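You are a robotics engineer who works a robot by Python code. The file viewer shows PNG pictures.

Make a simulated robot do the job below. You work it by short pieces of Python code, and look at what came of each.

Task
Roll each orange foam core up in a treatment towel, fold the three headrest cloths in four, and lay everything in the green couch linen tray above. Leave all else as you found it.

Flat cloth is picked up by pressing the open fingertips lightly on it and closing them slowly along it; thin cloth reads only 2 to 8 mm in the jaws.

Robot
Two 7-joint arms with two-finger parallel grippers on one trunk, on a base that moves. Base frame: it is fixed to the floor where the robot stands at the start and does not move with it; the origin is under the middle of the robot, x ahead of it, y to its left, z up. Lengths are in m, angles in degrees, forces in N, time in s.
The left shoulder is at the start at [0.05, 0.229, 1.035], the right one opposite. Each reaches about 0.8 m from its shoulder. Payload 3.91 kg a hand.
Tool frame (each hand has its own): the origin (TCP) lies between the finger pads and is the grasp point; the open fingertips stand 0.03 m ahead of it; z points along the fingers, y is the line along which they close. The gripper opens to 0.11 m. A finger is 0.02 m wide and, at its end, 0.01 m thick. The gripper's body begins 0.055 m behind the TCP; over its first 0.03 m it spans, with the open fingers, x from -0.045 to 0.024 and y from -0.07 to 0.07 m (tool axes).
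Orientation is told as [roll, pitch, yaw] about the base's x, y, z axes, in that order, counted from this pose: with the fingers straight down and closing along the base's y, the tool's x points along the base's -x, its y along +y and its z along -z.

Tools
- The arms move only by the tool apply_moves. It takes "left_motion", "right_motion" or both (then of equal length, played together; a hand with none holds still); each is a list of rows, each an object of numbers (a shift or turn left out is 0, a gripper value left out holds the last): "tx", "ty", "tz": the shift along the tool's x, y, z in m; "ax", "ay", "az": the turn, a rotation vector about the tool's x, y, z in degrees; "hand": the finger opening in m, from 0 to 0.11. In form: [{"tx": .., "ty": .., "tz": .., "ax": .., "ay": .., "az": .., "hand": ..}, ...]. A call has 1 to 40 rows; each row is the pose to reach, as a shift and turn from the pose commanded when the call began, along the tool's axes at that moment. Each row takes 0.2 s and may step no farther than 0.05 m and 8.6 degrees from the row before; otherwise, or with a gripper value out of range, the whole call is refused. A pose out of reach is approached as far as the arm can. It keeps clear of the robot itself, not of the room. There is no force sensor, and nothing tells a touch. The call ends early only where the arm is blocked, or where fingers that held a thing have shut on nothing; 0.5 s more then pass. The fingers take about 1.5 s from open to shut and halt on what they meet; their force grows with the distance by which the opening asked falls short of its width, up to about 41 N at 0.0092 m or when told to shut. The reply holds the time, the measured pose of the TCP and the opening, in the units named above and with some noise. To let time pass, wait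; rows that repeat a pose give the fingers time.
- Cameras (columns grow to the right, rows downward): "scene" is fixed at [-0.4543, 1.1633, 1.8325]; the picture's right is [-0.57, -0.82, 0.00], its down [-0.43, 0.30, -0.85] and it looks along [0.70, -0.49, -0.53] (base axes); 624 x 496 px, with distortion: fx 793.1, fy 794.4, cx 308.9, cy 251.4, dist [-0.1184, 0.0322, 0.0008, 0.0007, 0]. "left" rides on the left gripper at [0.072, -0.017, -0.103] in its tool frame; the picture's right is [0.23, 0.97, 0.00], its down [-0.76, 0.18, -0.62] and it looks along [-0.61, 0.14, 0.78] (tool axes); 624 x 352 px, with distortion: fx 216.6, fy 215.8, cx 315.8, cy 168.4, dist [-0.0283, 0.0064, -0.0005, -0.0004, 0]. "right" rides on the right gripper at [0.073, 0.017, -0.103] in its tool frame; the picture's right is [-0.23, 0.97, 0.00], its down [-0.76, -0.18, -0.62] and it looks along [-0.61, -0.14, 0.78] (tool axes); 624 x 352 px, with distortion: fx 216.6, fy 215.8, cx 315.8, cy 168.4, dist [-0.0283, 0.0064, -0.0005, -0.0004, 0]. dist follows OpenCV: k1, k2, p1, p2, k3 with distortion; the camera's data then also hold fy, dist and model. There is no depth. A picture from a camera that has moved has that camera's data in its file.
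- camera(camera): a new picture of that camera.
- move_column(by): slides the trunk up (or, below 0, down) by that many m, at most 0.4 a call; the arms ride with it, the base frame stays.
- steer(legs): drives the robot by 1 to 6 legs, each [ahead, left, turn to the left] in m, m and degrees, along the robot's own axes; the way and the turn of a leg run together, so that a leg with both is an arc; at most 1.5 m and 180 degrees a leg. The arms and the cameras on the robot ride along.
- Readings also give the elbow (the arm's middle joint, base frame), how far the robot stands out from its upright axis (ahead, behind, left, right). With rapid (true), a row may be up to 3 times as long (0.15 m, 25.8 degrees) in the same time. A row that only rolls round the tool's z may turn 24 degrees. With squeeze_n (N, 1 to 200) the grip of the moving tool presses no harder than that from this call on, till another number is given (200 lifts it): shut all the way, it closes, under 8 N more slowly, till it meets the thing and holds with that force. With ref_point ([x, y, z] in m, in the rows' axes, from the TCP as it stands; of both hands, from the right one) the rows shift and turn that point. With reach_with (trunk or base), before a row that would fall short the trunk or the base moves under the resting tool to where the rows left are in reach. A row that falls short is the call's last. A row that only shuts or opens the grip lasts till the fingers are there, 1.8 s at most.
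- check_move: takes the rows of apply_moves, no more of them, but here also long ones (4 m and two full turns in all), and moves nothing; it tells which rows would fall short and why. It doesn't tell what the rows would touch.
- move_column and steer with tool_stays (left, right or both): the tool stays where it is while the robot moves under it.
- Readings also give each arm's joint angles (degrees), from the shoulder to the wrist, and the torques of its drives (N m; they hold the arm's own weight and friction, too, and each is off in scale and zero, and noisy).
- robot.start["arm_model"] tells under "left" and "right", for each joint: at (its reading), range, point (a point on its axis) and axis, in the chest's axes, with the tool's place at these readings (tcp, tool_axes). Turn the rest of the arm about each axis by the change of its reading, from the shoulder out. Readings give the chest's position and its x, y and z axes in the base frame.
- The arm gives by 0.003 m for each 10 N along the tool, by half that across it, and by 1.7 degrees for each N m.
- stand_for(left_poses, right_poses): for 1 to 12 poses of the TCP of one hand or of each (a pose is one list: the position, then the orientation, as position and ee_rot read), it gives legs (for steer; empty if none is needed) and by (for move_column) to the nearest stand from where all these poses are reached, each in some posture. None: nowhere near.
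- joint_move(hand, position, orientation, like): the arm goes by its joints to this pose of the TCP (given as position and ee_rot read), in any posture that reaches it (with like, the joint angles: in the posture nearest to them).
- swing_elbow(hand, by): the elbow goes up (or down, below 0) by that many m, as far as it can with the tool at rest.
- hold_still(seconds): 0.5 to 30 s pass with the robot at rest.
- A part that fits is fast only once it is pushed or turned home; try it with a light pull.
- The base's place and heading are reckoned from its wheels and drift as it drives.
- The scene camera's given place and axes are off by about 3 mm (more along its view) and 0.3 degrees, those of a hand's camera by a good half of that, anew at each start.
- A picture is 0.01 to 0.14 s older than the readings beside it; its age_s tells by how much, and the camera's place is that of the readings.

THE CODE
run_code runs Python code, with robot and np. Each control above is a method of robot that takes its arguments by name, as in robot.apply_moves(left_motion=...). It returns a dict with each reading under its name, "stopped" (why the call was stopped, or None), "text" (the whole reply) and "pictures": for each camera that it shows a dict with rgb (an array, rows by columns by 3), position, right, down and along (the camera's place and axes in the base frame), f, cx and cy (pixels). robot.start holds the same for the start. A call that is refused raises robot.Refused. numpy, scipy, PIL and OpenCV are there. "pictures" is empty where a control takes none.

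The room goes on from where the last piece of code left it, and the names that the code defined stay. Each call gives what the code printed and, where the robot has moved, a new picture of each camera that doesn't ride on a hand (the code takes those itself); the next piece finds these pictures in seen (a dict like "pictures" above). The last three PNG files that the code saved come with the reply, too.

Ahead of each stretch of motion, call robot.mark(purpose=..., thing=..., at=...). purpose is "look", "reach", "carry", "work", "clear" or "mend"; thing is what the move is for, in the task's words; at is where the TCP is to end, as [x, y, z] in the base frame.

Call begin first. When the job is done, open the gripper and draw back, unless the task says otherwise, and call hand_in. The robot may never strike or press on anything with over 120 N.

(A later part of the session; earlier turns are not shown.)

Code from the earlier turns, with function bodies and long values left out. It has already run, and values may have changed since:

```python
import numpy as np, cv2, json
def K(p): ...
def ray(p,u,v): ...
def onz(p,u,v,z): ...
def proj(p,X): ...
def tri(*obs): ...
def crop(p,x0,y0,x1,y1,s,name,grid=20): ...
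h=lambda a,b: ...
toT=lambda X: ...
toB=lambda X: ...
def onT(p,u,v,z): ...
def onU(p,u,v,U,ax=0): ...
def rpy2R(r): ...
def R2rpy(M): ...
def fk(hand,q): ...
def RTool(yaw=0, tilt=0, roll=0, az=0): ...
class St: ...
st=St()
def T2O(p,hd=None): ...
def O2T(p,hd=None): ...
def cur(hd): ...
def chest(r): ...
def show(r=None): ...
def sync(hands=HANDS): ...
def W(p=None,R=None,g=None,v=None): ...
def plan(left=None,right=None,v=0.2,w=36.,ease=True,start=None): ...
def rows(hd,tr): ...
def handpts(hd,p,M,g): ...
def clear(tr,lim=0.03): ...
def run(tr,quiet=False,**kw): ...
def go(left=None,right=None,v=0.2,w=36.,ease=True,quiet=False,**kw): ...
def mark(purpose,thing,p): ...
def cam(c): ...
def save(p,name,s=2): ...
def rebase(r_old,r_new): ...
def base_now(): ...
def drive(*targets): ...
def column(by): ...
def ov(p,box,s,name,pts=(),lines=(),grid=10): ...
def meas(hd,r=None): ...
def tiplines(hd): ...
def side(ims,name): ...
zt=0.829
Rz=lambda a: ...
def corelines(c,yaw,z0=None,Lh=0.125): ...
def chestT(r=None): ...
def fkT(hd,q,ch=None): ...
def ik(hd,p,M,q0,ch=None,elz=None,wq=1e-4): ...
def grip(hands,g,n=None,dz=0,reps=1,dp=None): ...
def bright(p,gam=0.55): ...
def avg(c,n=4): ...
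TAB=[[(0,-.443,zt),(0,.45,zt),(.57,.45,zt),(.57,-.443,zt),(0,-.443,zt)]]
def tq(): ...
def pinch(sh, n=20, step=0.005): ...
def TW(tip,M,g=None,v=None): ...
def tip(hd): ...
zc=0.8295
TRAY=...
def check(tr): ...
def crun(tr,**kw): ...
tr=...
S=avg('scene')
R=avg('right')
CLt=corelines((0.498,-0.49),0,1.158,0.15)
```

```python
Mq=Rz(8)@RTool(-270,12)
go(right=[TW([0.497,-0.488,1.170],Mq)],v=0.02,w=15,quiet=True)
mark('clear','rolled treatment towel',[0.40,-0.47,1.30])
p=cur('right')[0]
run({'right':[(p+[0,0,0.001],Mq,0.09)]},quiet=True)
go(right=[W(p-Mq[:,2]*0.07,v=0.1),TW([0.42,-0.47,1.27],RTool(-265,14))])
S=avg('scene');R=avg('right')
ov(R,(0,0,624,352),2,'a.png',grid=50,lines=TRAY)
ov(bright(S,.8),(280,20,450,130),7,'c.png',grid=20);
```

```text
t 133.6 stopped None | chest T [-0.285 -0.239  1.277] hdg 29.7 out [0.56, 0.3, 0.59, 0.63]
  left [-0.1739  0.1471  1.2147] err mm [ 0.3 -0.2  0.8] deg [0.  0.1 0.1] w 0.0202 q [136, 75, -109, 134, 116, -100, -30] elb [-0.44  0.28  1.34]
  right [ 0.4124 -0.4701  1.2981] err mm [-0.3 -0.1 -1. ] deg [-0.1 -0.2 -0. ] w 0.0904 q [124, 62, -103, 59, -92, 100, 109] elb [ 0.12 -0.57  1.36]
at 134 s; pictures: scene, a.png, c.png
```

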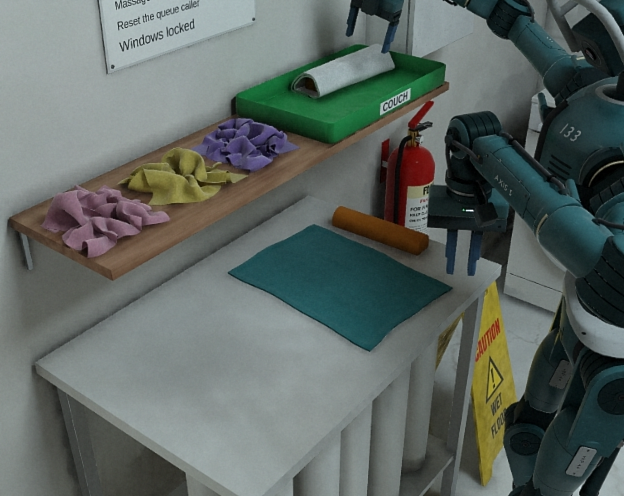

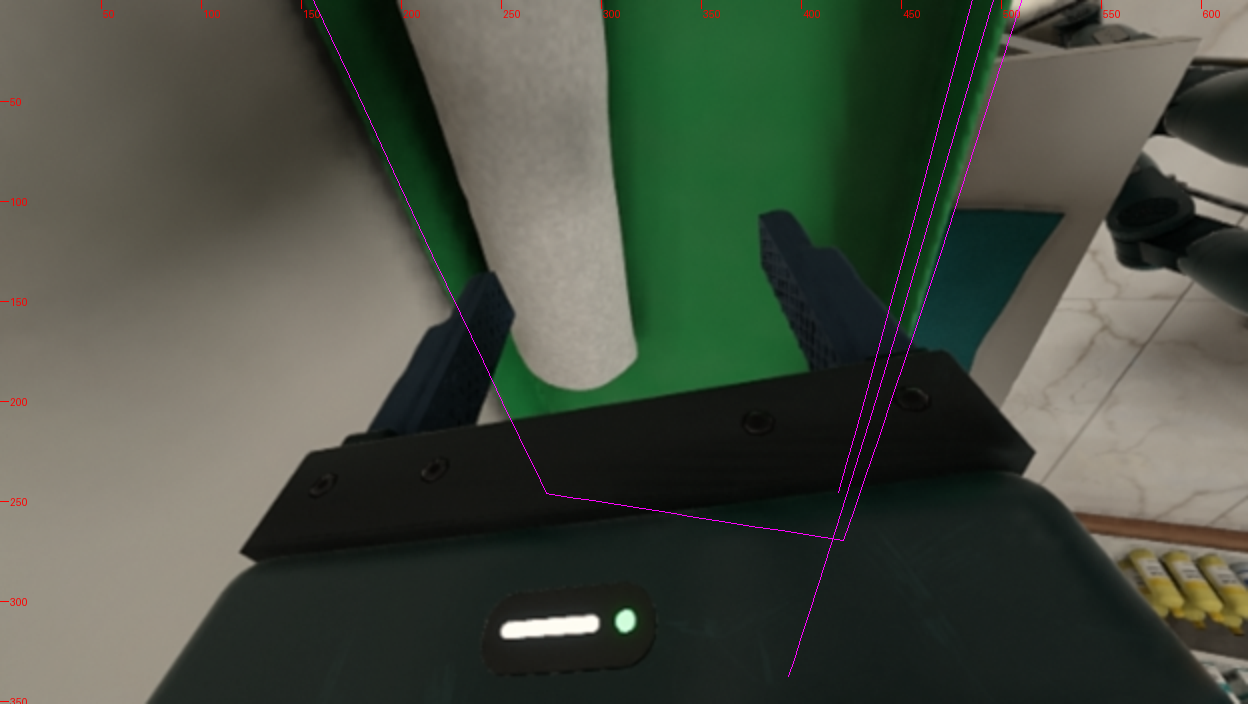

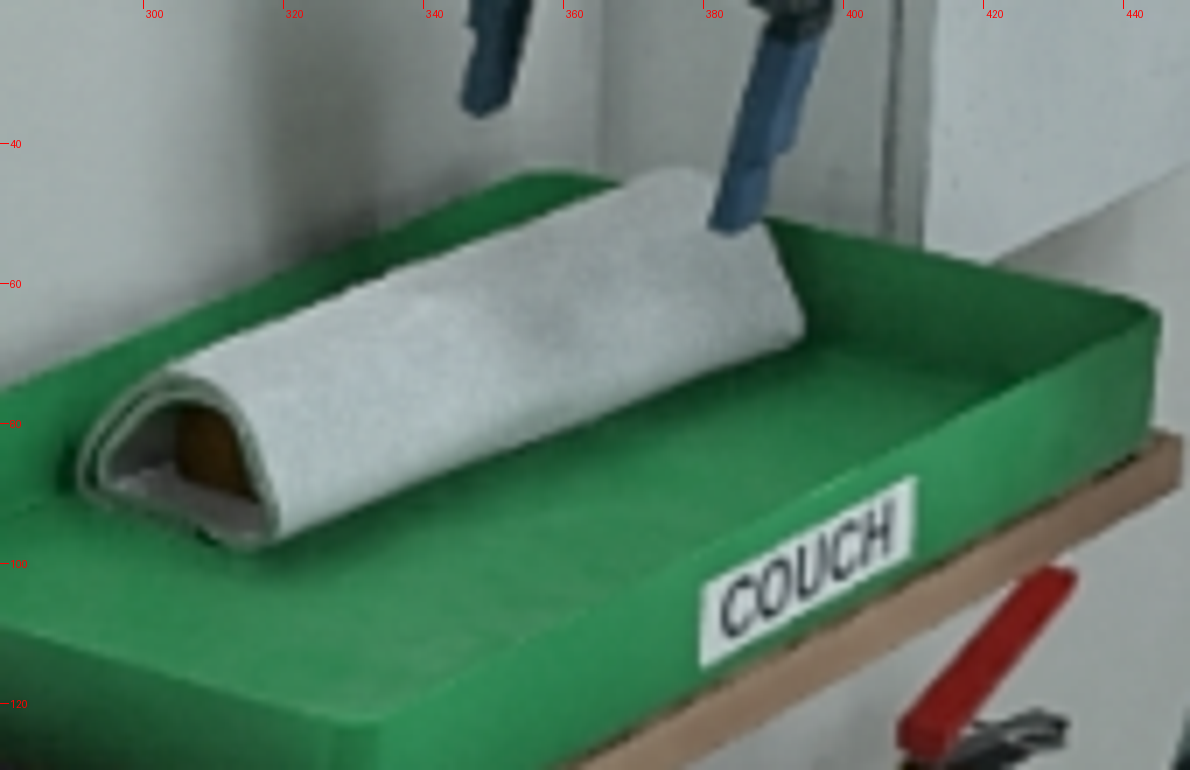

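```python
mark('reach','orange foam core',[0.30,-0.385,0.868])
crun(plan(right=[TW([0.30,-0.44,1.25],RTool(-240,20)),TW([0.19,-0.40,1.19],RTool(-205,18),0.08)],w=41),quiet=True)
column(-0.21)
Rc2=RTool(-176.5,0)
tr=plan(right=[TW([0.20,-0.39,0.915],RTool(-182,5)),TW([0.225,-0.388,0.888],Rc2)],w=41,v=0.15)
crun(tr)
S=avg('scene');R=avg('right')
C2=corelines((0.302,-0.385),93.5,zt-.001)
ov(R,(0,0,624,352),2,'a.png',grid=50,lines=TAB+C2)
ov(S,(300,160,500,300),6,'c.png',grid=20,lines=C2+tiplines('right'));
```

```text
rows 9 clear {}
every row is in reach
t 139.2 stopped None | chest T [-0.285 -0.239  1.068] hdg 29.7 out [0.39, 0.3, 0.59, 0.6]
  left [-0.174   0.147   1.0049] err mm [ 0.4 -0.4  0.8] deg [0.2 0.1 0.1] w 0.0202 q [136, 75, -110, 134, 116, -100, -30] elb [-0.44  0.28  1.13]
  right [ 0.1806 -0.3996  1.0081] err mm [-0.7 -0.  -0.9] deg [0.1 0.  0. ] w 0.0814 q [126, 88, -99, 131, -89, 104, 96] elb [ 0.05 -0.67  1.08]
rows 6 clear {('right', 'wrist', 'shelf'): (0.0269, 5)}
every row is in reach
t 140.8 stopped None | chest T [-0.285 -0.239  1.067] hdg 29.7 out [0.46, 0.3, 0.59, 0.6]
  left [-0.174   0.147   1.0049] err mm [ 0.4 -0.4  0.8] deg [0.1 0.  0.1] w 0.0202 q [136, 75, -109, 134, 116, -100, -30] elb [-0.44  0.28  1.13]
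  right [ 0.2241 -0.3884  0.9167] err mm [-0.9 -0.4 -1.3] deg [ 0.1  0.1 -0.1] w 0.0814 q [118, 80, -114, 113, -84, 92, 58] elb [ 0.08 -0.64  1.09]
at 141 s; pictures: scene, a.png, c.png
```

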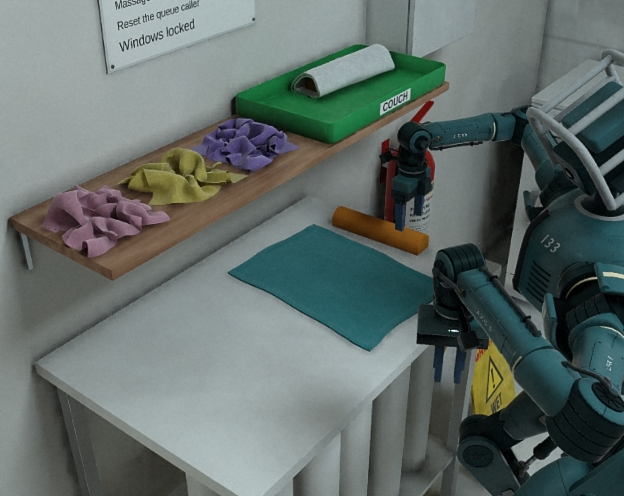

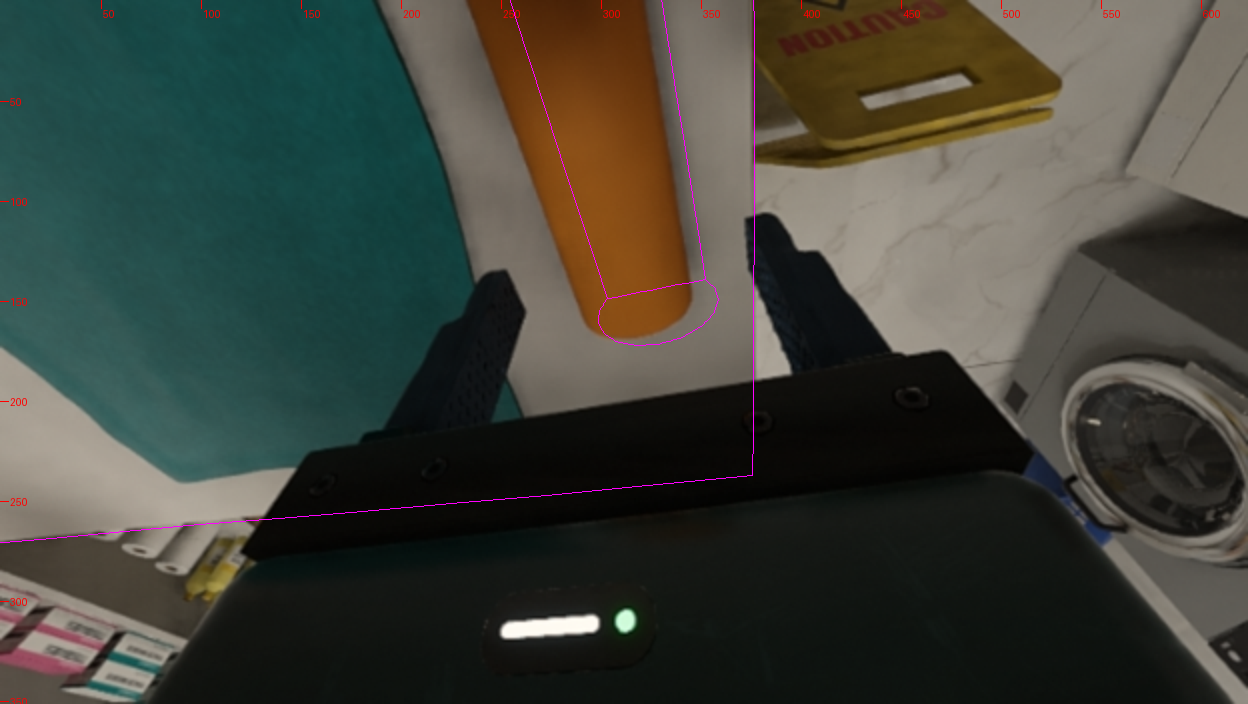

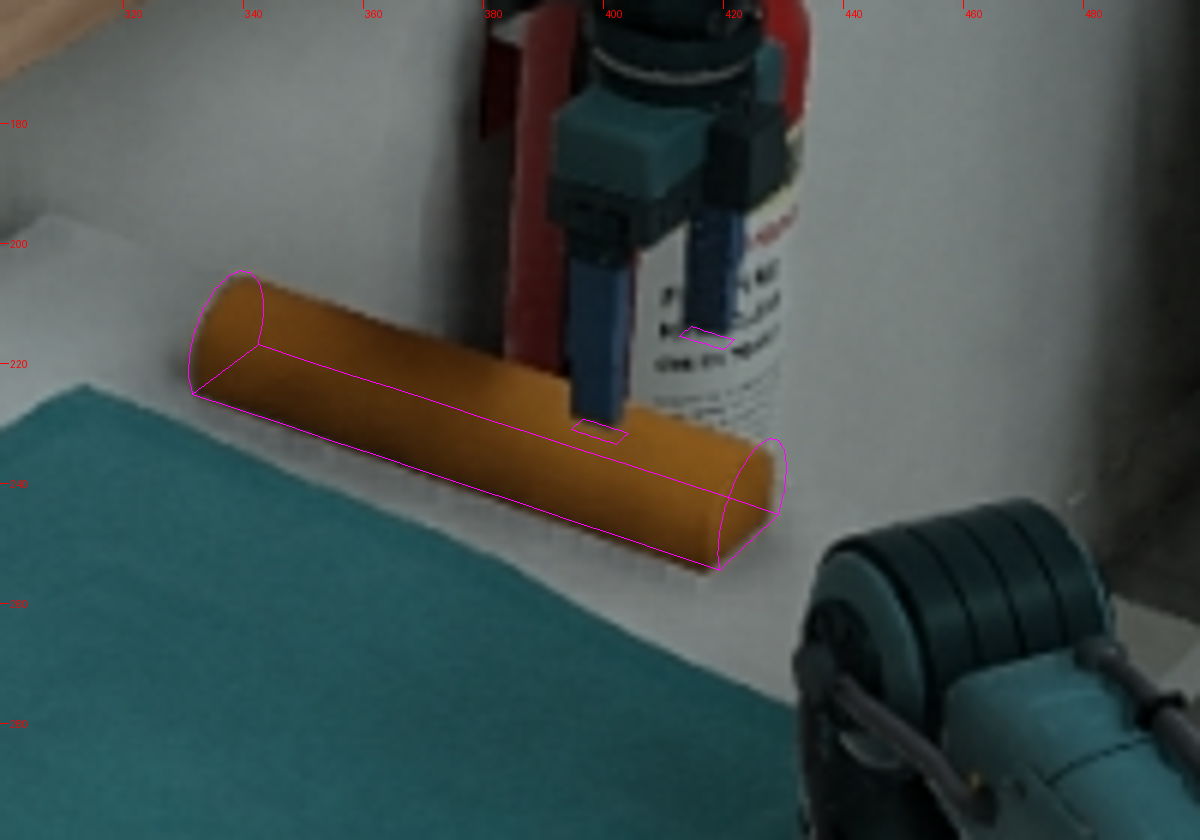

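```python
a=[onz(R,*q,zt+0.012) for q in((233,0),(323,0),(291,158),(346,148))]
m1=(a[0]+a[1])/2;m2=(a[2]+a[3])/2; yw=np.degrees(np.arctan2(m1[1]-m2[1],m1[0]-m2[0])); print(a,m1,m2,yw)
vc=m1[1]+(0.305-m1[0])*np.tan(np.radians(yw)); print(vc)
Rc2=RTool(-180+yw,0)
crun(plan(right=[TW([0.27,vc-0.002,0.862],Rc2),TW([0.305,vc,0.839],Rc2,v=0.06)],v=0.1),quiet=True)
p=cur('right')[0]
run({'right':[(p,Rc2,0.0)]},squeeze_n=6)
R=avg('right'); ov(R,(150,0,470,210),2,'a.png',grid=50);
```

```text
[array([ 0.3067, -0.3476,  0.841 ]), array([ 0.2965, -0.4058,  0.841 ]), array([ 0.1751, -0.3547,  0.841 ]), array([ 0.1779, -0.4108,  0.841 ])] [ 0.3016 -0.3767  0.841 ] [ 0.1765 -0.3827  0.841 ] 2.7565084272794174
-0.3765385372031071
rows 8 clear {('right', 'wrist', 'shelf'): (0.0081, 1), ('right', 'wrist', 'trayF'): (0.0292, 1), ('right', 'tip', 'table'): (0.01, 7)}
every row is in reach
t 145.4 stopped None | chest T [-0.285 -0.239  1.067] hdg 29.7 out [0.54, 0.3, 0.59, 0.58]
  left [-0.174   0.147   1.0048] err mm [ 0.4 -0.4  0.7] deg [0.1 0.  0.1] w 0.0202 q [136, 75, -109, 134, 116, -100, -30] elb [-0.44  0.28  1.13]
  right [ 0.3037 -0.3771  0.8677] err mm [-1.3 -0.6 -1.3] deg [ 0.1  0.2 -0.2] w 0.05 q [108, 69, -115, 93, -84, 82, 49] elb [ 0.12 -0.6   1.1 ]
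at 145 s; pictures: scene, a.png
```

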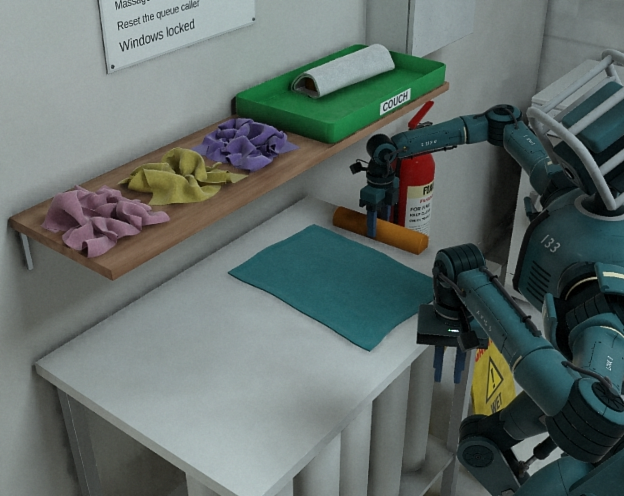

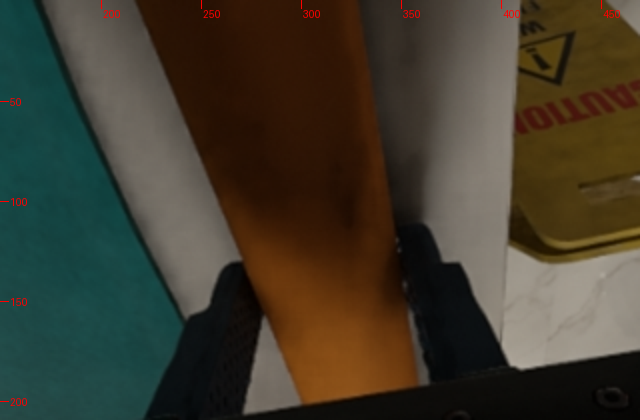

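```python
mark('carry','orange foam core',[0.211,-0.154,0.873])
crun(plan(right=[TW([0.285,-0.37,0.856],Rc2,v=0.07),TW([0.225,-0.28,0.868],RTool(-140,0)),TW([0.211,-0.154,0.858],RTool(-95,0))],w=41,v=0.15))
S=avg('scene');R=avg('right')
ov(R,(0,0,624,352),2,'a.png',grid=50,lines=TAB)
ov(S,(210,200,470,370),4,'c.png',grid=20,lines=corelines((0.211,-0.154),-5,zt+0.018)+tiplines('right'));
```

```text
rows 13 clear {('right', 'tip', 'table'): (0.0154, 0), ('right', 'wrist', 'shelf'): (0.0075, 1)}
every row is in reach
t 148.5 stopped None | chest T [-0.285 -0.24   1.068] hdg 29.7 out [0.57, 0.3, 0.59, 0.48]
  left [-0.1739  0.147   1.0047] err mm [ 0.5 -0.4  0.6] deg [0.  0.1 0.1] w 0.0202 q [136, 75, -110, 134, 116, -100, -30] elb [-0.44  0.28  1.13]
  right [ 0.2102 -0.154   0.886 ] err mm [-0.8  0.  -2. ] deg [-0.2  0.2 -0.1] w 0.0464 q [104, 39, -108, 96, -80, 80, -1] elb [ 0.18 -0.45  1.12]
at 149 s; pictures: scene, a.png, c.png
```

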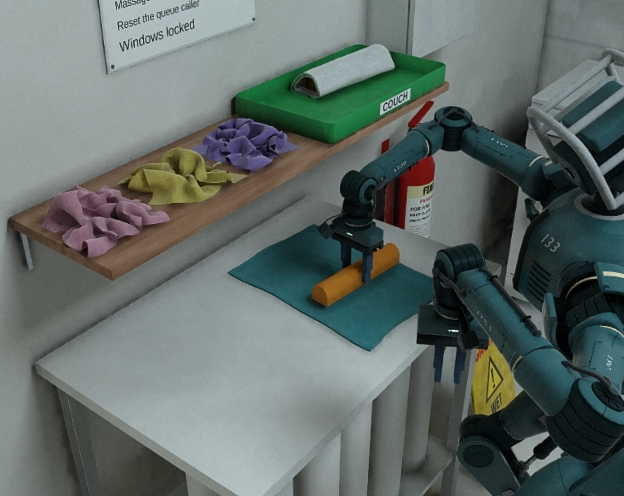

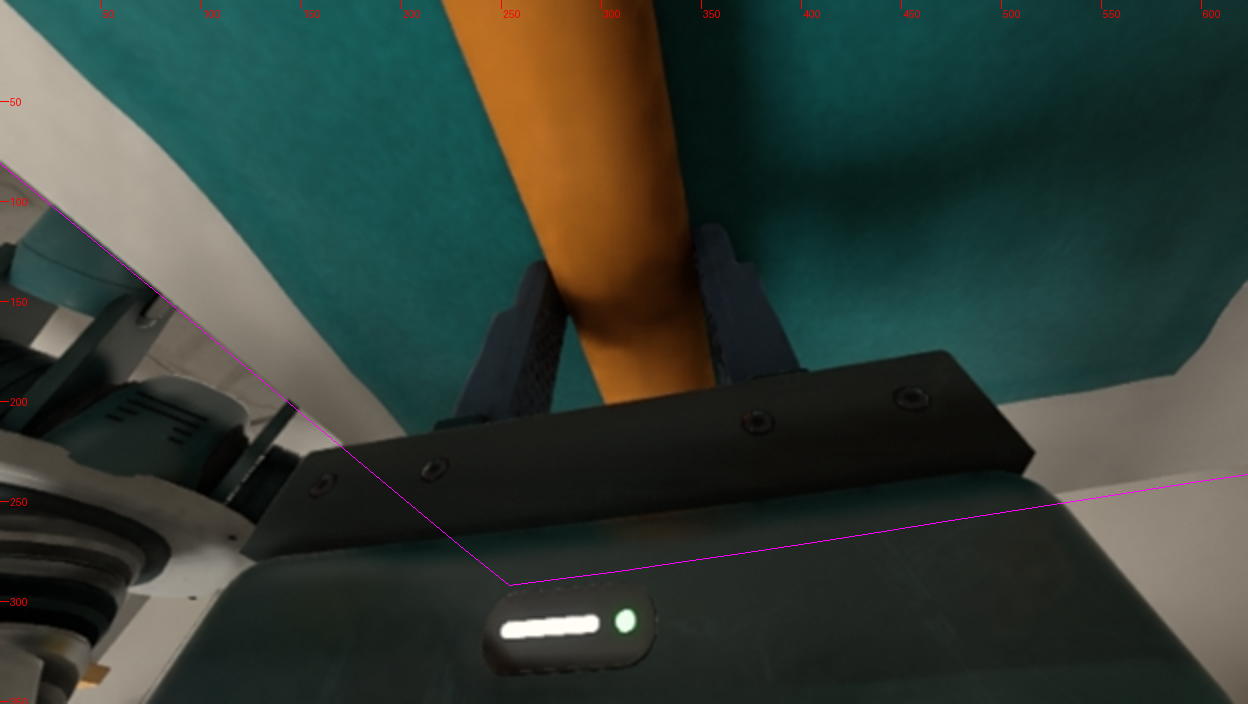

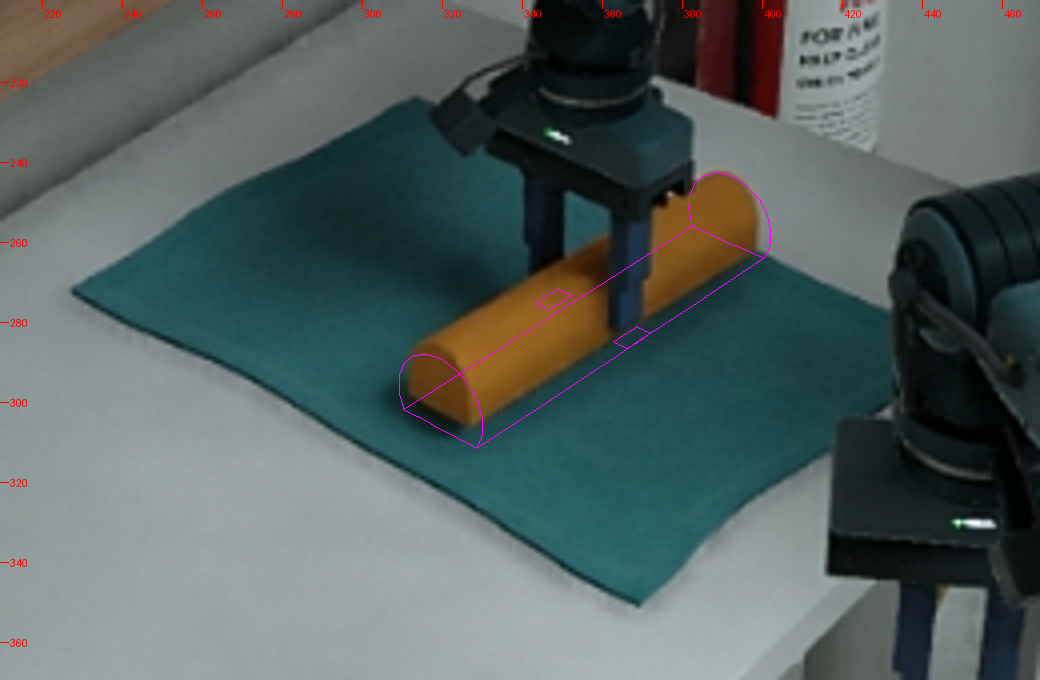

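```python
M=RTool(-94.5,0)
go(right=[W([0.210,-0.151,0.8725],M,v=0.04)])
mark('clear','orange foam core',[0.15,-0.19,0.95])
run({'right':[(cur('right')[0],M,0.078)]},quiet=True)
go(right=[W([0.210,-0.151,0.92],v=0.12),W([0.15,-0.15,0.96],RTool(-75,0),0.04)])
S=avg('scene');R=avg('right')
ov(R,(0,0,624,352),2,'a.png',grid=50,lines=TAB)
ov(S,(210,200,470,370),4,'c.png',grid=20,lines=corelines((0.211,-0.154),-5,zt+0.001)+tiplines('right'));
```

```text
t 149.3 stopped None | chest T [-0.285 -0.24   1.068] hdg 29.7 out [0.56, 0.3, 0.59, 0.48]
  left [-0.1745  0.1471  1.0049] err mm [ 0.  -0.4  0.8] deg [0.1 0.  0.1] w 0.0202 q [136, 75, -110, 134, 116, -100, -30] elb [-0.44  0.28  1.13]
  right [ 0.2085 -0.1506  0.8724] err mm [-1.5  0.4 -0.1] deg [-0.1  0.2 -0.1] w 0.0464 q [102, 38, -109, 96, -81, 79, -1] elb [ 0.18 -0.44  1.12]
t 151.8 stopped None | chest T [-0.285 -0.24   1.068] hdg 29.7 out [0.49, 0.3, 0.59, 0.47]
  left [-0.174   0.1471  1.0047] err mm [ 0.5 -0.3  0.6] deg [0.1 0.  0.1] w 0.0202 q [136, 75, -110, 134, 116, -100, -30] elb [-0.44  0.28  1.13]
  right [ 0.1491 -0.1506  0.9591] err mm [-0.9 -0.6 -0.9] deg [-0.2  0.1 -0.1] w 0.0598 q [112, 39, -102, 105, -73, 87, -11] elb [ 0.17 -0.45  1.16]
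at 152 s; pictures: scene, a.png, c.png
```

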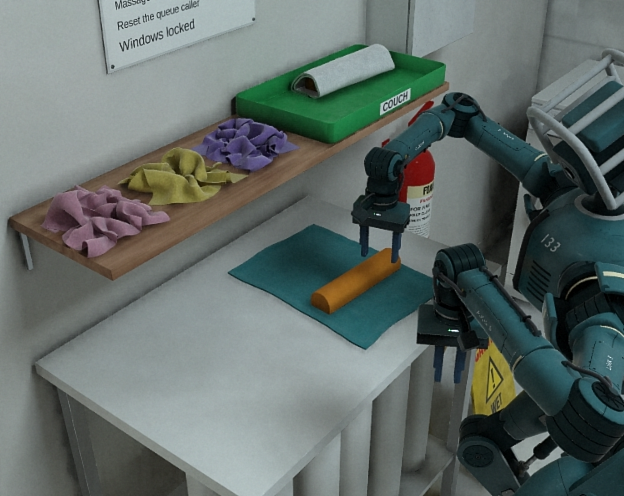

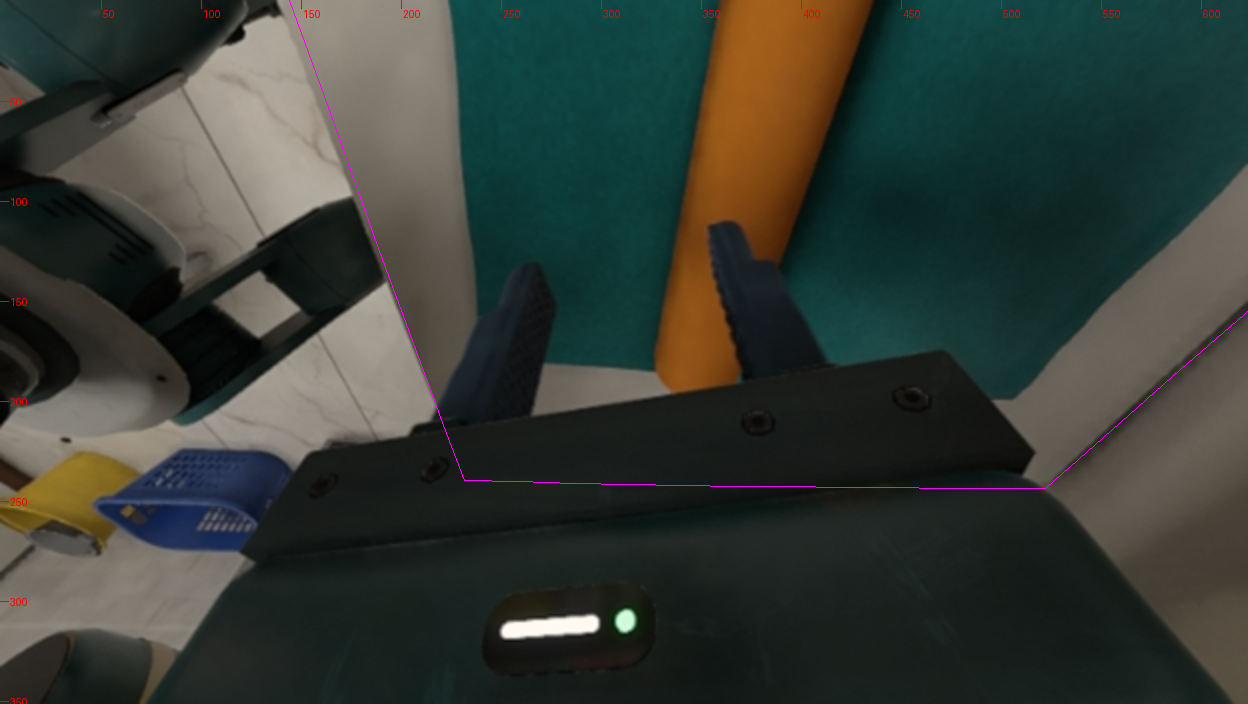

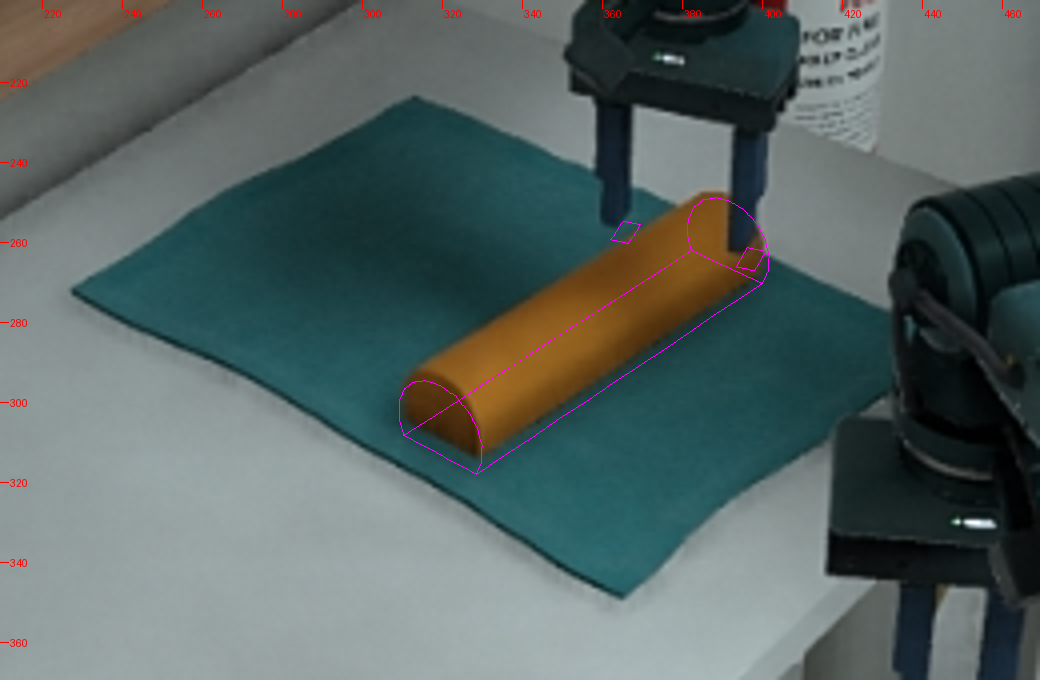

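```python
mark('reach','treatment towel',[0.135,-0.29,0.96])
drive((-0.275,-0.15,0))
S=avg('scene');R=avg('right');L=avg('left')
ov(R,(0,0,624,260),2,'a.png',grid=50,lines=TAB);ov(L,(0,0,624,260),2,'b.png',grid=50,lines=TAB)
ov(S,(260,190,470,400),5,'c.png',grid=20,lines=tiplines('left')+tiplines('right')+TAB);
```

```text
legs [[0.033, 0.085, -29.664]] time_s: 153.9
t 153.9 stopped None | chest T [-0.276 -0.151  1.068] hdg -0.2 out [0.49, 0.3, 0.59, 0.47]
  left [0.0127 0.1285 1.0049] err mm [ 0.3 -0.5  0.6] deg [0.1 0.1 0. ] w 0.0202 q [136, 75, -110, 134, 116, -100, -30] elb [-0.15  0.37  1.13]
  right [ 0.1429 -0.2977  0.9586] err mm [-1.  -0.1 -0.9] deg [-0.2  0.1 -0. ] w 0.0418 q [112, 39, -102, 105, -74, 87, -11] elb [ 0.01 -0.56  1.16]
at 154 s; pictures: scene, a.png, b.png, c.png
```

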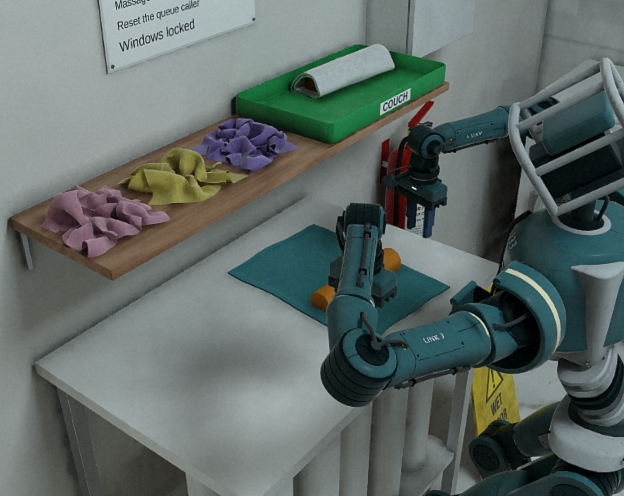

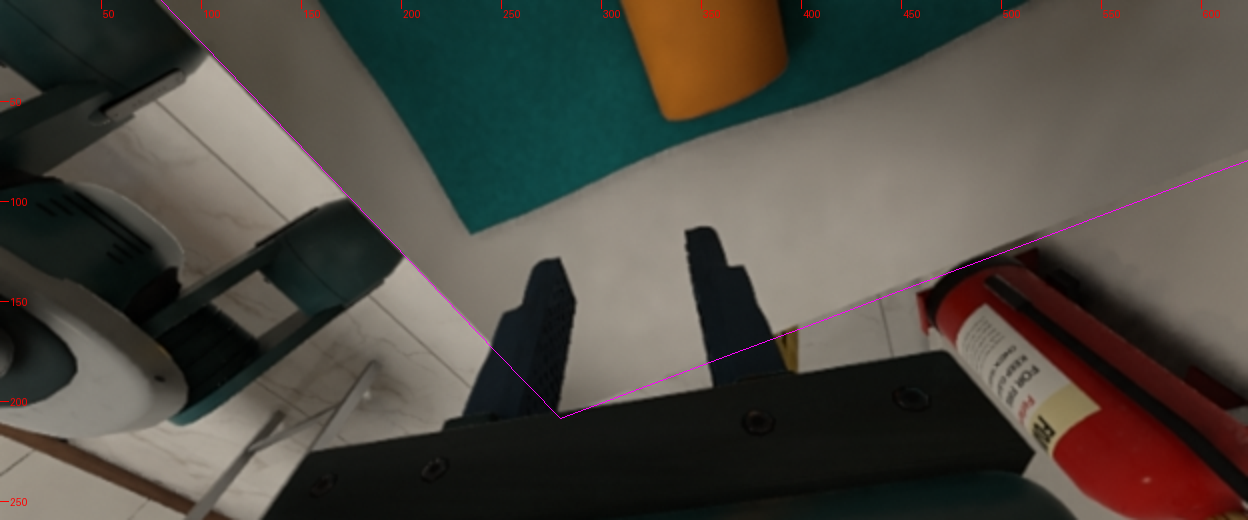

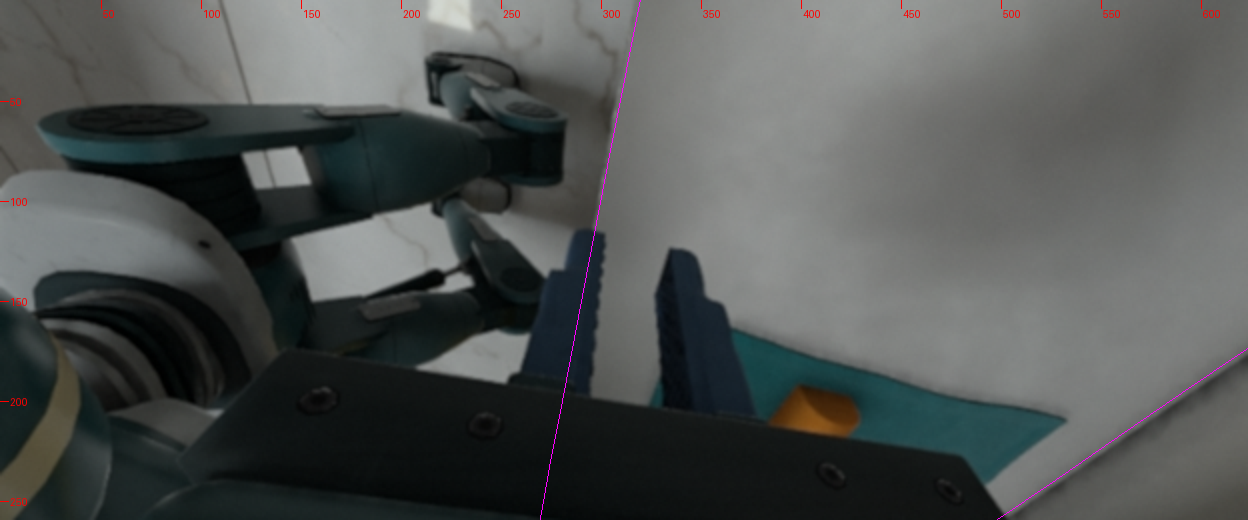

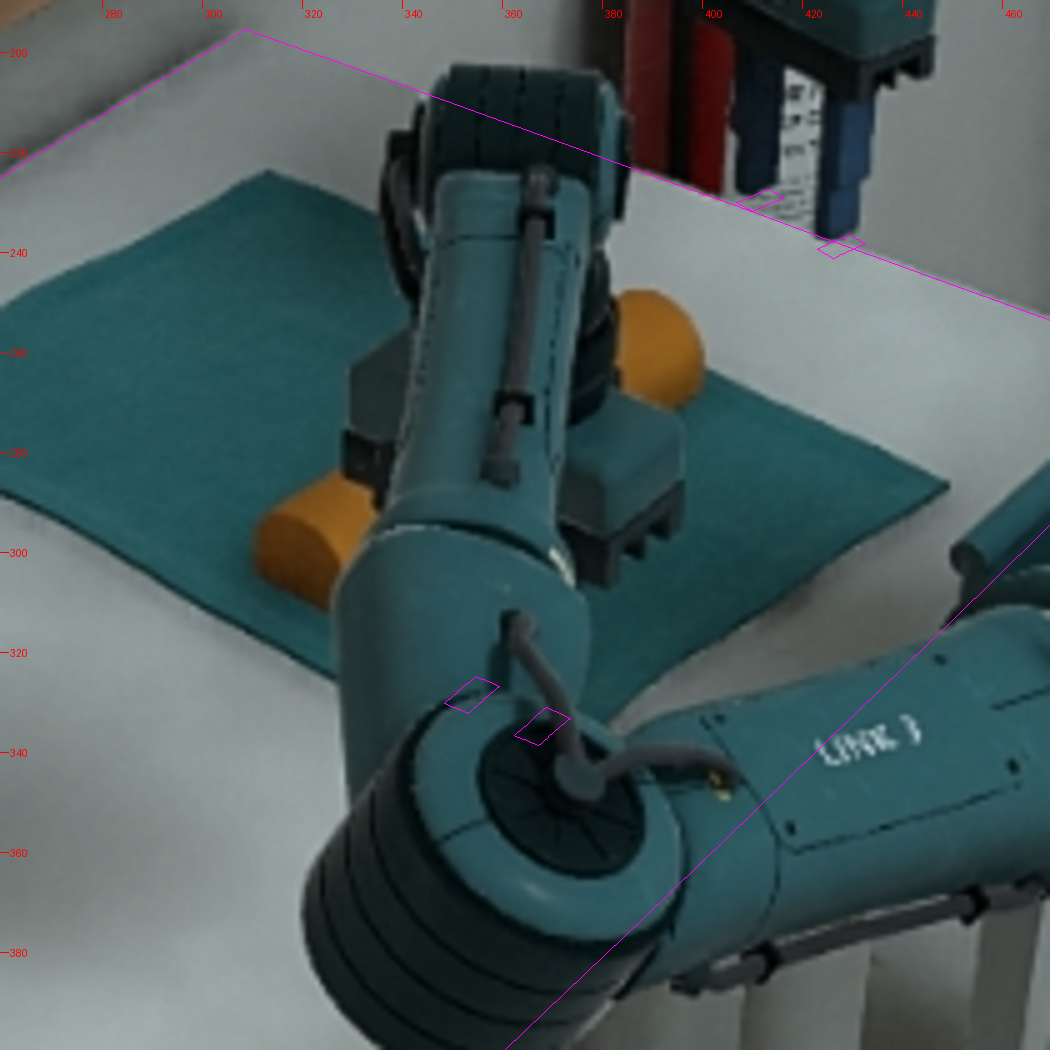

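```python
cR=onz(R,*h(471,234),zc); print(cR,onz(R,*h(400,118),zc),onz(R,*h(322,0),zc),'core R end',onz(R,*h(662,118),zt+.012),onz(R,*h(788,66),zt+.012))
print('far L',onz(L,*h(1067,421),zc),'core L',onz(L,*h(803,386),zc),'S nl',onz(S,365,349,zc),'S nr',onz(S,449.5,286.5,zc))
M=RTool(-94.5,0)
tl=np.array([0.099,-0.014,zc+0.011]);tr_=np.array([cR[0]+0.030,cR[1]+0.021,zc+0.011])
tr=plan(left=[TW(tl+[-0.01,0.02,0.04],M,0.032),TW(tl,M,v=0.1)],right=[TW(tr_+[0.008,0,0.035],M,0.032),TW(tr_,M,v=0.1)],w=41)
mark('reach','treatment towel',tl+[0,0,0.02])
crun(tr,squeeze_n=20)
L=avg('left');R=avg('right')
side([ov(bright(L,.7),(200,30,480,200),2,'a.png',grid=20),ov(bright(R,.7),(200,30,480,200),2,'a.png',grid=20)],'a.png')
```

```text
[ 0.0451 -0.2847  0.8295] [ 0.0555 -0.2201  0.8295] [ 0.0612 -0.1701  0.8295] core R end [ 0.1694 -0.2786  0.841 ] [ 0.2273 -0.2853  0.841 ]
far L [ 0.4947 -0.0203  0.8295] core L [ 0.2103 -0.0344  0.8295] S nl [0.0768 0.0112 0.8295] S nr [ 0.0508 -0.2888  0.8295]
rows 8 clear {('left', 'tip', 'table'): (0.0115, 7), ('right', 'tip', 'table'): (0.0115, 7)}
every row is in reach
t 155.9 stopped None | chest T [-0.276 -0.151  1.068] hdg -0.2 out [0.43, 0.3, 0.48, 0.47]
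  left [ 0.0995 -0.0146  0.8704] err mm [ 0.5 -0.6 -0.1] deg [ 0.2  0.2 -0.1] w 0.032 q [112, 39, -116, 120, 99, -71, -18] elb [0.01 0.26 1.15]
  right [ 0.0738 -0.264   0.8699] err mm [-1.2 -0.3 -0.6] deg [-0.2  0.  -0.2] w 0.0317 q [103, 37, -107, 121, -85, 78, -4] elb [ 0.03 -0.55  1.12]
at 156 s; pictures: scene, a.png
```

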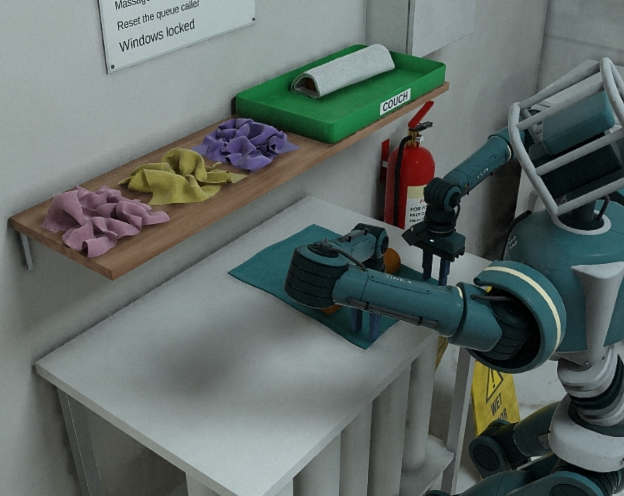

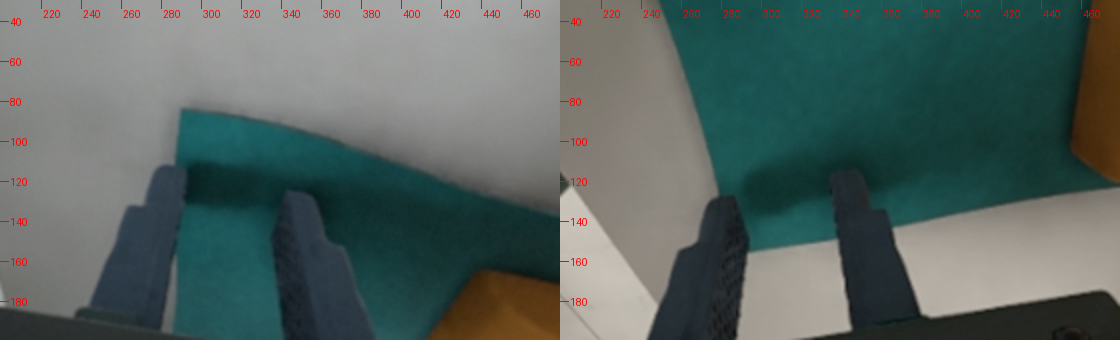

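```python
print(onz(L,290,84,zc),onz(L,288,150,zc),onz(R,279,127,zc),onz(R,295,154,zc))
ul=(onz(L,290,84,zc)[0]+onz(L,288,130,zc)[0])/2+0.027; ur=onz(R,281,135,zc)[0]+0.027; print(ul,ur)
go(left=[TW([ul,-0.012,zc-0.0025],M,v=0.03)],right=[TW([ur,-0.264,zc-0.003],M,v=0.03)]);tq()
```

```text
[0.0784 0.0127 0.8295] [ 0.0808 -0.0391  0.8295] [ 0.0486 -0.2567  0.8295] [ 0.051  -0.2829  0.8295]
0.10598527662121361 0.07427836074715102
t 157.0 stopped None | chest T [-0.276 -0.151  1.068] hdg -0.2 out [0.44, 0.3, 0.48, 0.47]
  left [ 0.1062 -0.0123  0.8585] err mm [ 0.2 -0.3  1.5] deg [ 0.2  0.2 -0.1] w 0.032 q [110, 38, -117, 119, 98, -70, -19] elb [0.02 0.26 1.15]
  right [ 0.0729 -0.2644  0.8571] err mm [-1.4 -0.4  0.6] deg [-0.1 -0.2 -0.2] w 0.0317 q [103, 36, -108, 121, -87, 76, -3] elb [ 0.03 -0.55  1.12]
{'left': [11.37, -1.91, 4.36, -1.58, -0.31, 0.08, -0.08], 'right': [10.22, 0.18, 4.12, 0.95, 0.34, 0.03, -0.08]}
at 157 s; pictures: scene
```

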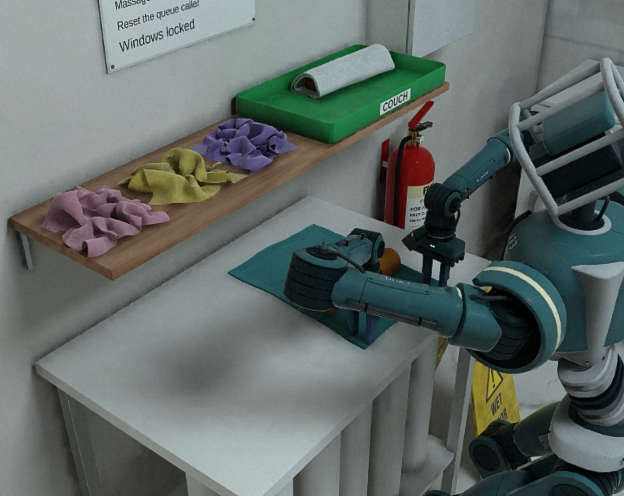

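```python
mark('work','treatment towel',[0.014,-0.012,0.867])
d=Rz(-4.5)@np.array([0.011,0,0])
pinch({'left':d,'right':d})
wl,wr=st.r['left_grip_width'],st.r['right_grip_width']
assert min(wl,wr)>0.002
tl,tr_=tip('left'),tip('right'); M0=RTool(-90,0)
crun(plan(left=[TW([tl[0]-0.008,tl[1],zc+0.006],M,v=0.04),TW([tl[0]-0.103,tl[1]-0.004,zc+0.008],M0)],right=[TW([tr_[0]-0.004,tr_[1],zc+0.006],M,v=0.04),TW([tr_[0]-0.074,tr_[1]-0.005,zc+0.008],M0)],v=0.07))
S=avg('scene');L=avg('left');R=avg('right')
ov(bright(L,.7),(200,30,624,260),2,'a.png',grid=20);ov(bright(R,.7),(200,0,624,200),2,'b.png',grid=20)
ov(S,(210,200,470,400),4,'c.png',grid=20);
```

```text
t 159.2 stopped None | chest T [-0.276 -0.151  1.068] hdg -0.2 out [0.45, 0.3, 0.48, 0.46]
  left [ 0.1166 -0.0132  0.8587] err mm [-0.3 -0.3  1.7] deg [-0.1  0.  -0.2] w 0.0036 q [110, 38, -117, 117, 98, -70, -21] elb [0.02 0.25 1.14]
  right [ 0.083  -0.2649  0.8571] err mm [-2.3 -0.   0.6] deg [-0.1  0.  -0. ] w 0.004 q [102, 36, -108, 119, -86, 76, -5] elb [ 0.03 -0.55  1.12]
rows 10 clear {('left', 'tip', 'table'): (0.0014, 0), ('right', 'tip', 'table'): (0.0011, 0)}
every row is in reach
t 161.7 stopped None | chest T [-0.276 -0.151  1.069] hdg -0.2 out [0.36, 0.3, 0.49, 0.48]
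  left [ 0.0144 -0.017   0.8679] err mm [ 0.5 -0.2  0.4] deg [ 0.   0.1 -0.1] w 0.0036 q [114, 41, -117, 138, 95, -70, 2] elb [0.   0.27 1.16]
  right [ 0.01   -0.2704  0.8667] err mm [-1.3 -0.5 -0.8] deg [-0.2  0.  -0.3] w 0.004 q [105, 39, -108, 134, -88, 76, 3] elb [ 0.02 -0.56  1.13]
at 162 s; pictures: scene, a.png, b.png, c.png
```

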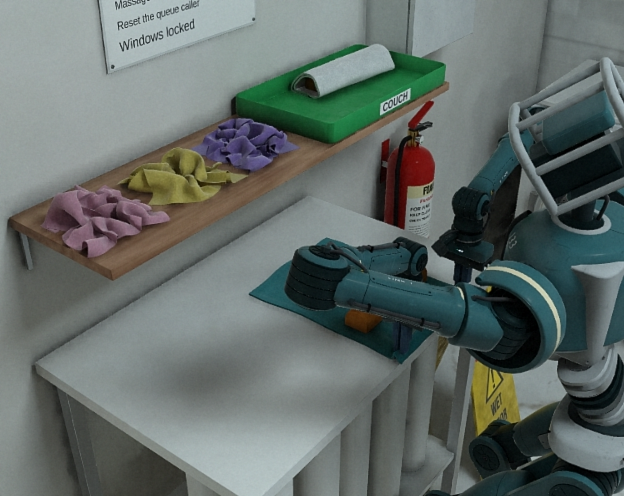

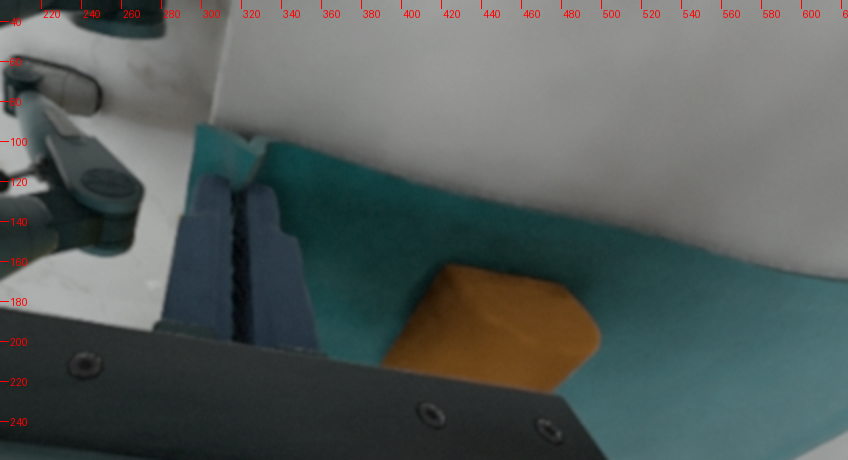

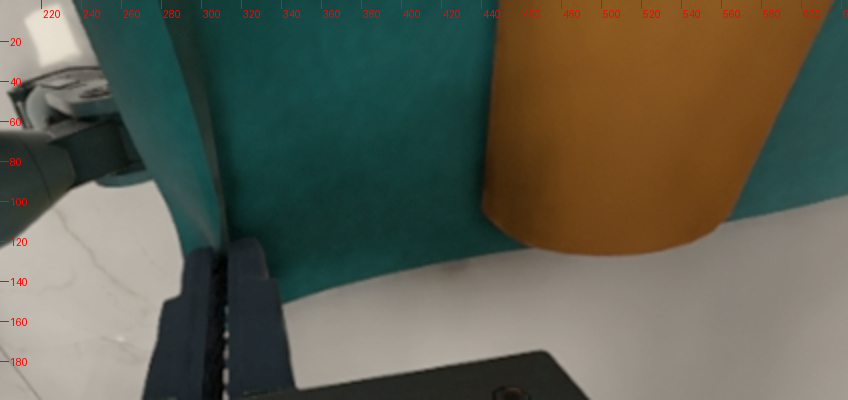

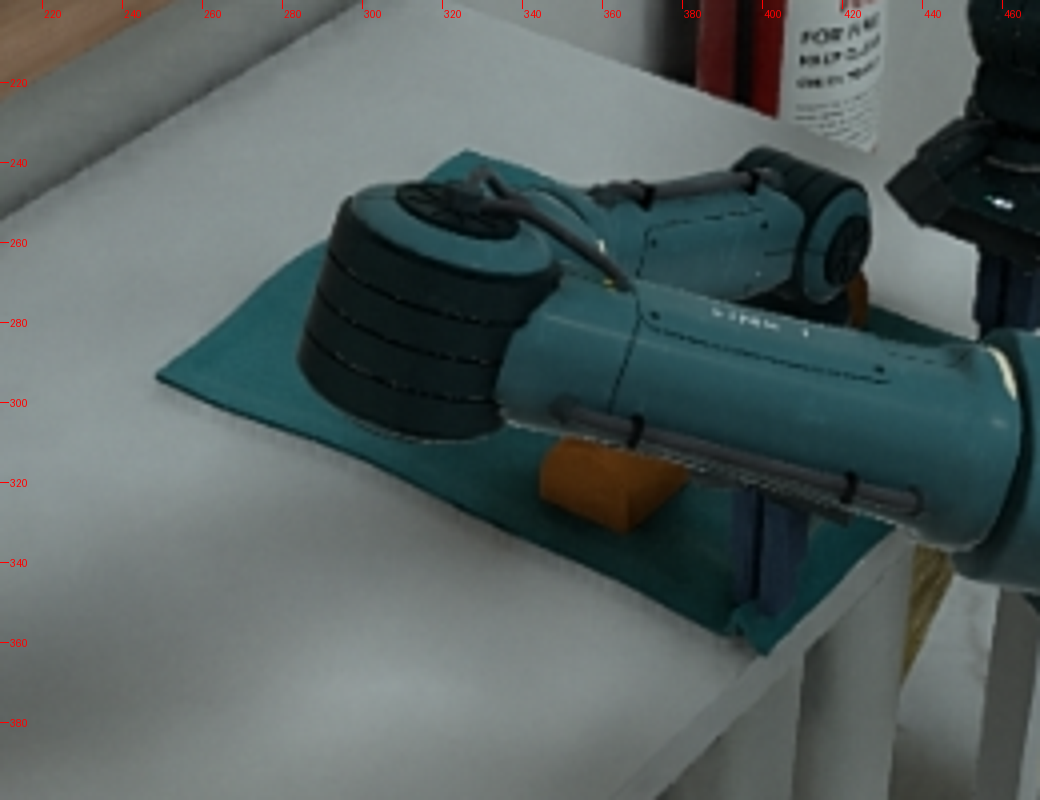

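```python
print('core L',onz(L,422,162,zc),onz(L,482,172,zc),'core R near',onz(R,441,104,zc+.005),onz(R,448,0,zc+.005),'S',onz(S,365.5,332,zc))
print('far L',onz(S,248.5,293.5,zc),'far R',onz(S,326.5,237,zc))
print(tip('left'),tip('right'))
```

```text
core L [ 0.1068 -0.0282  0.8295] [ 0.1635 -0.0261  0.8295] core R near [ 0.0945 -0.2698  0.8345] [ 0.0918 -0.2137  0.8345] S [ 0.1074 -0.0356  0.8295]
far L [0.3908 0.0071 0.8295] far R [ 0.3993 -0.2946  0.8295]
[ 0.014  -0.0169  0.8375] [ 0.0112 -0.2699  0.8375]
at 162 s; pictures: none, as the robot has not moved
```

```python
def innerpath(u0,Le,v):
    k=Le/0.089; e=Le-0.089
    a=[(-0.079*k,0.030*k,0),(-0.05*k,0.065*k,-2),(0,0.084*k,-6),(0.043+0.6*e,0.069+0.7*e,-12),(0.062+e,0.047,-18)]
    b=[(0.066+e,0.044,-18,0.022,0.012),(0.083+e*.6,0.036,-15,None,None),(0.101,0.023,-10,None,None),(0.122,0.022,-3,None,None)]
    return [TW([u0+u,v,zt+hh],RTool(-91,l)) for u,hh,l in a],[TW([u0+u,v,zt+hh],RTool(-91,l),g,vv) for u,hh,l,g,vv in b]
a1,b1=innerpath(0.107,0.093,-0.019);a2,b2=innerpath(0.094,0.084,-0.271)
mark('work','treatment towel',b1[-1]['p'])
crun(plan(left=a1,right=a2,v=0.085),quiet=True)
crun(plan(left=b1,right=b2,v=0.06))
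S=avg('scene');L=avg('left');R=avg('right')
CL=corelines((0.129,-0.153),-3,zt+.001)
side([ov(bright(L,.6),(100,10,380,200),2,'a.png',grid=20,lines=CL),ov(bright(R,.6),(80,0,360,190),2,'a.png',grid=20,lines=CL)],'a.png')
ov(S,(280,220,470,380),5,'c.png',grid=20);
```

```text
rows 14 clear {('left', 'tip', 'table'): (0.0164, 0), ('left', 'wrist', 'shelf'): (0.0194, 13), ('right', 'tip', 'table'): (0.0153, 0)}
every row is in reach
rows 8 clear {('left', 'wrist', 'shelf'): (0.0182, 2), ('left', 'tip', 'table'): (0.0193, 5), ('right', 'tip', 'table'): (0.0193, 5)}
every row is in reach
t 167.1 stopped None | chest T [-0.276 -0.151  1.068] hdg -0.2 out [0.57, 0.3, 0.43, 0.42]
  left [ 0.2307 -0.0191  0.881 ] err mm [ 0.2 -0.1  0. ] deg [0.2 0.2 0.1] w 0.0223 q [105, 28, -112, 85, 108, -78, -38] elb [0.05 0.2  1.14]
  right [ 0.2169 -0.2712  0.8798] err mm [-0.7 -0.2 -1.2] deg [-0.1  0.2 -0. ] w 0.022 q [100, 27, -105, 84, -78, 83, -34] elb [ 0.06 -0.5   1.11]
at 167 s; pictures: scene, a.png, c.png
```

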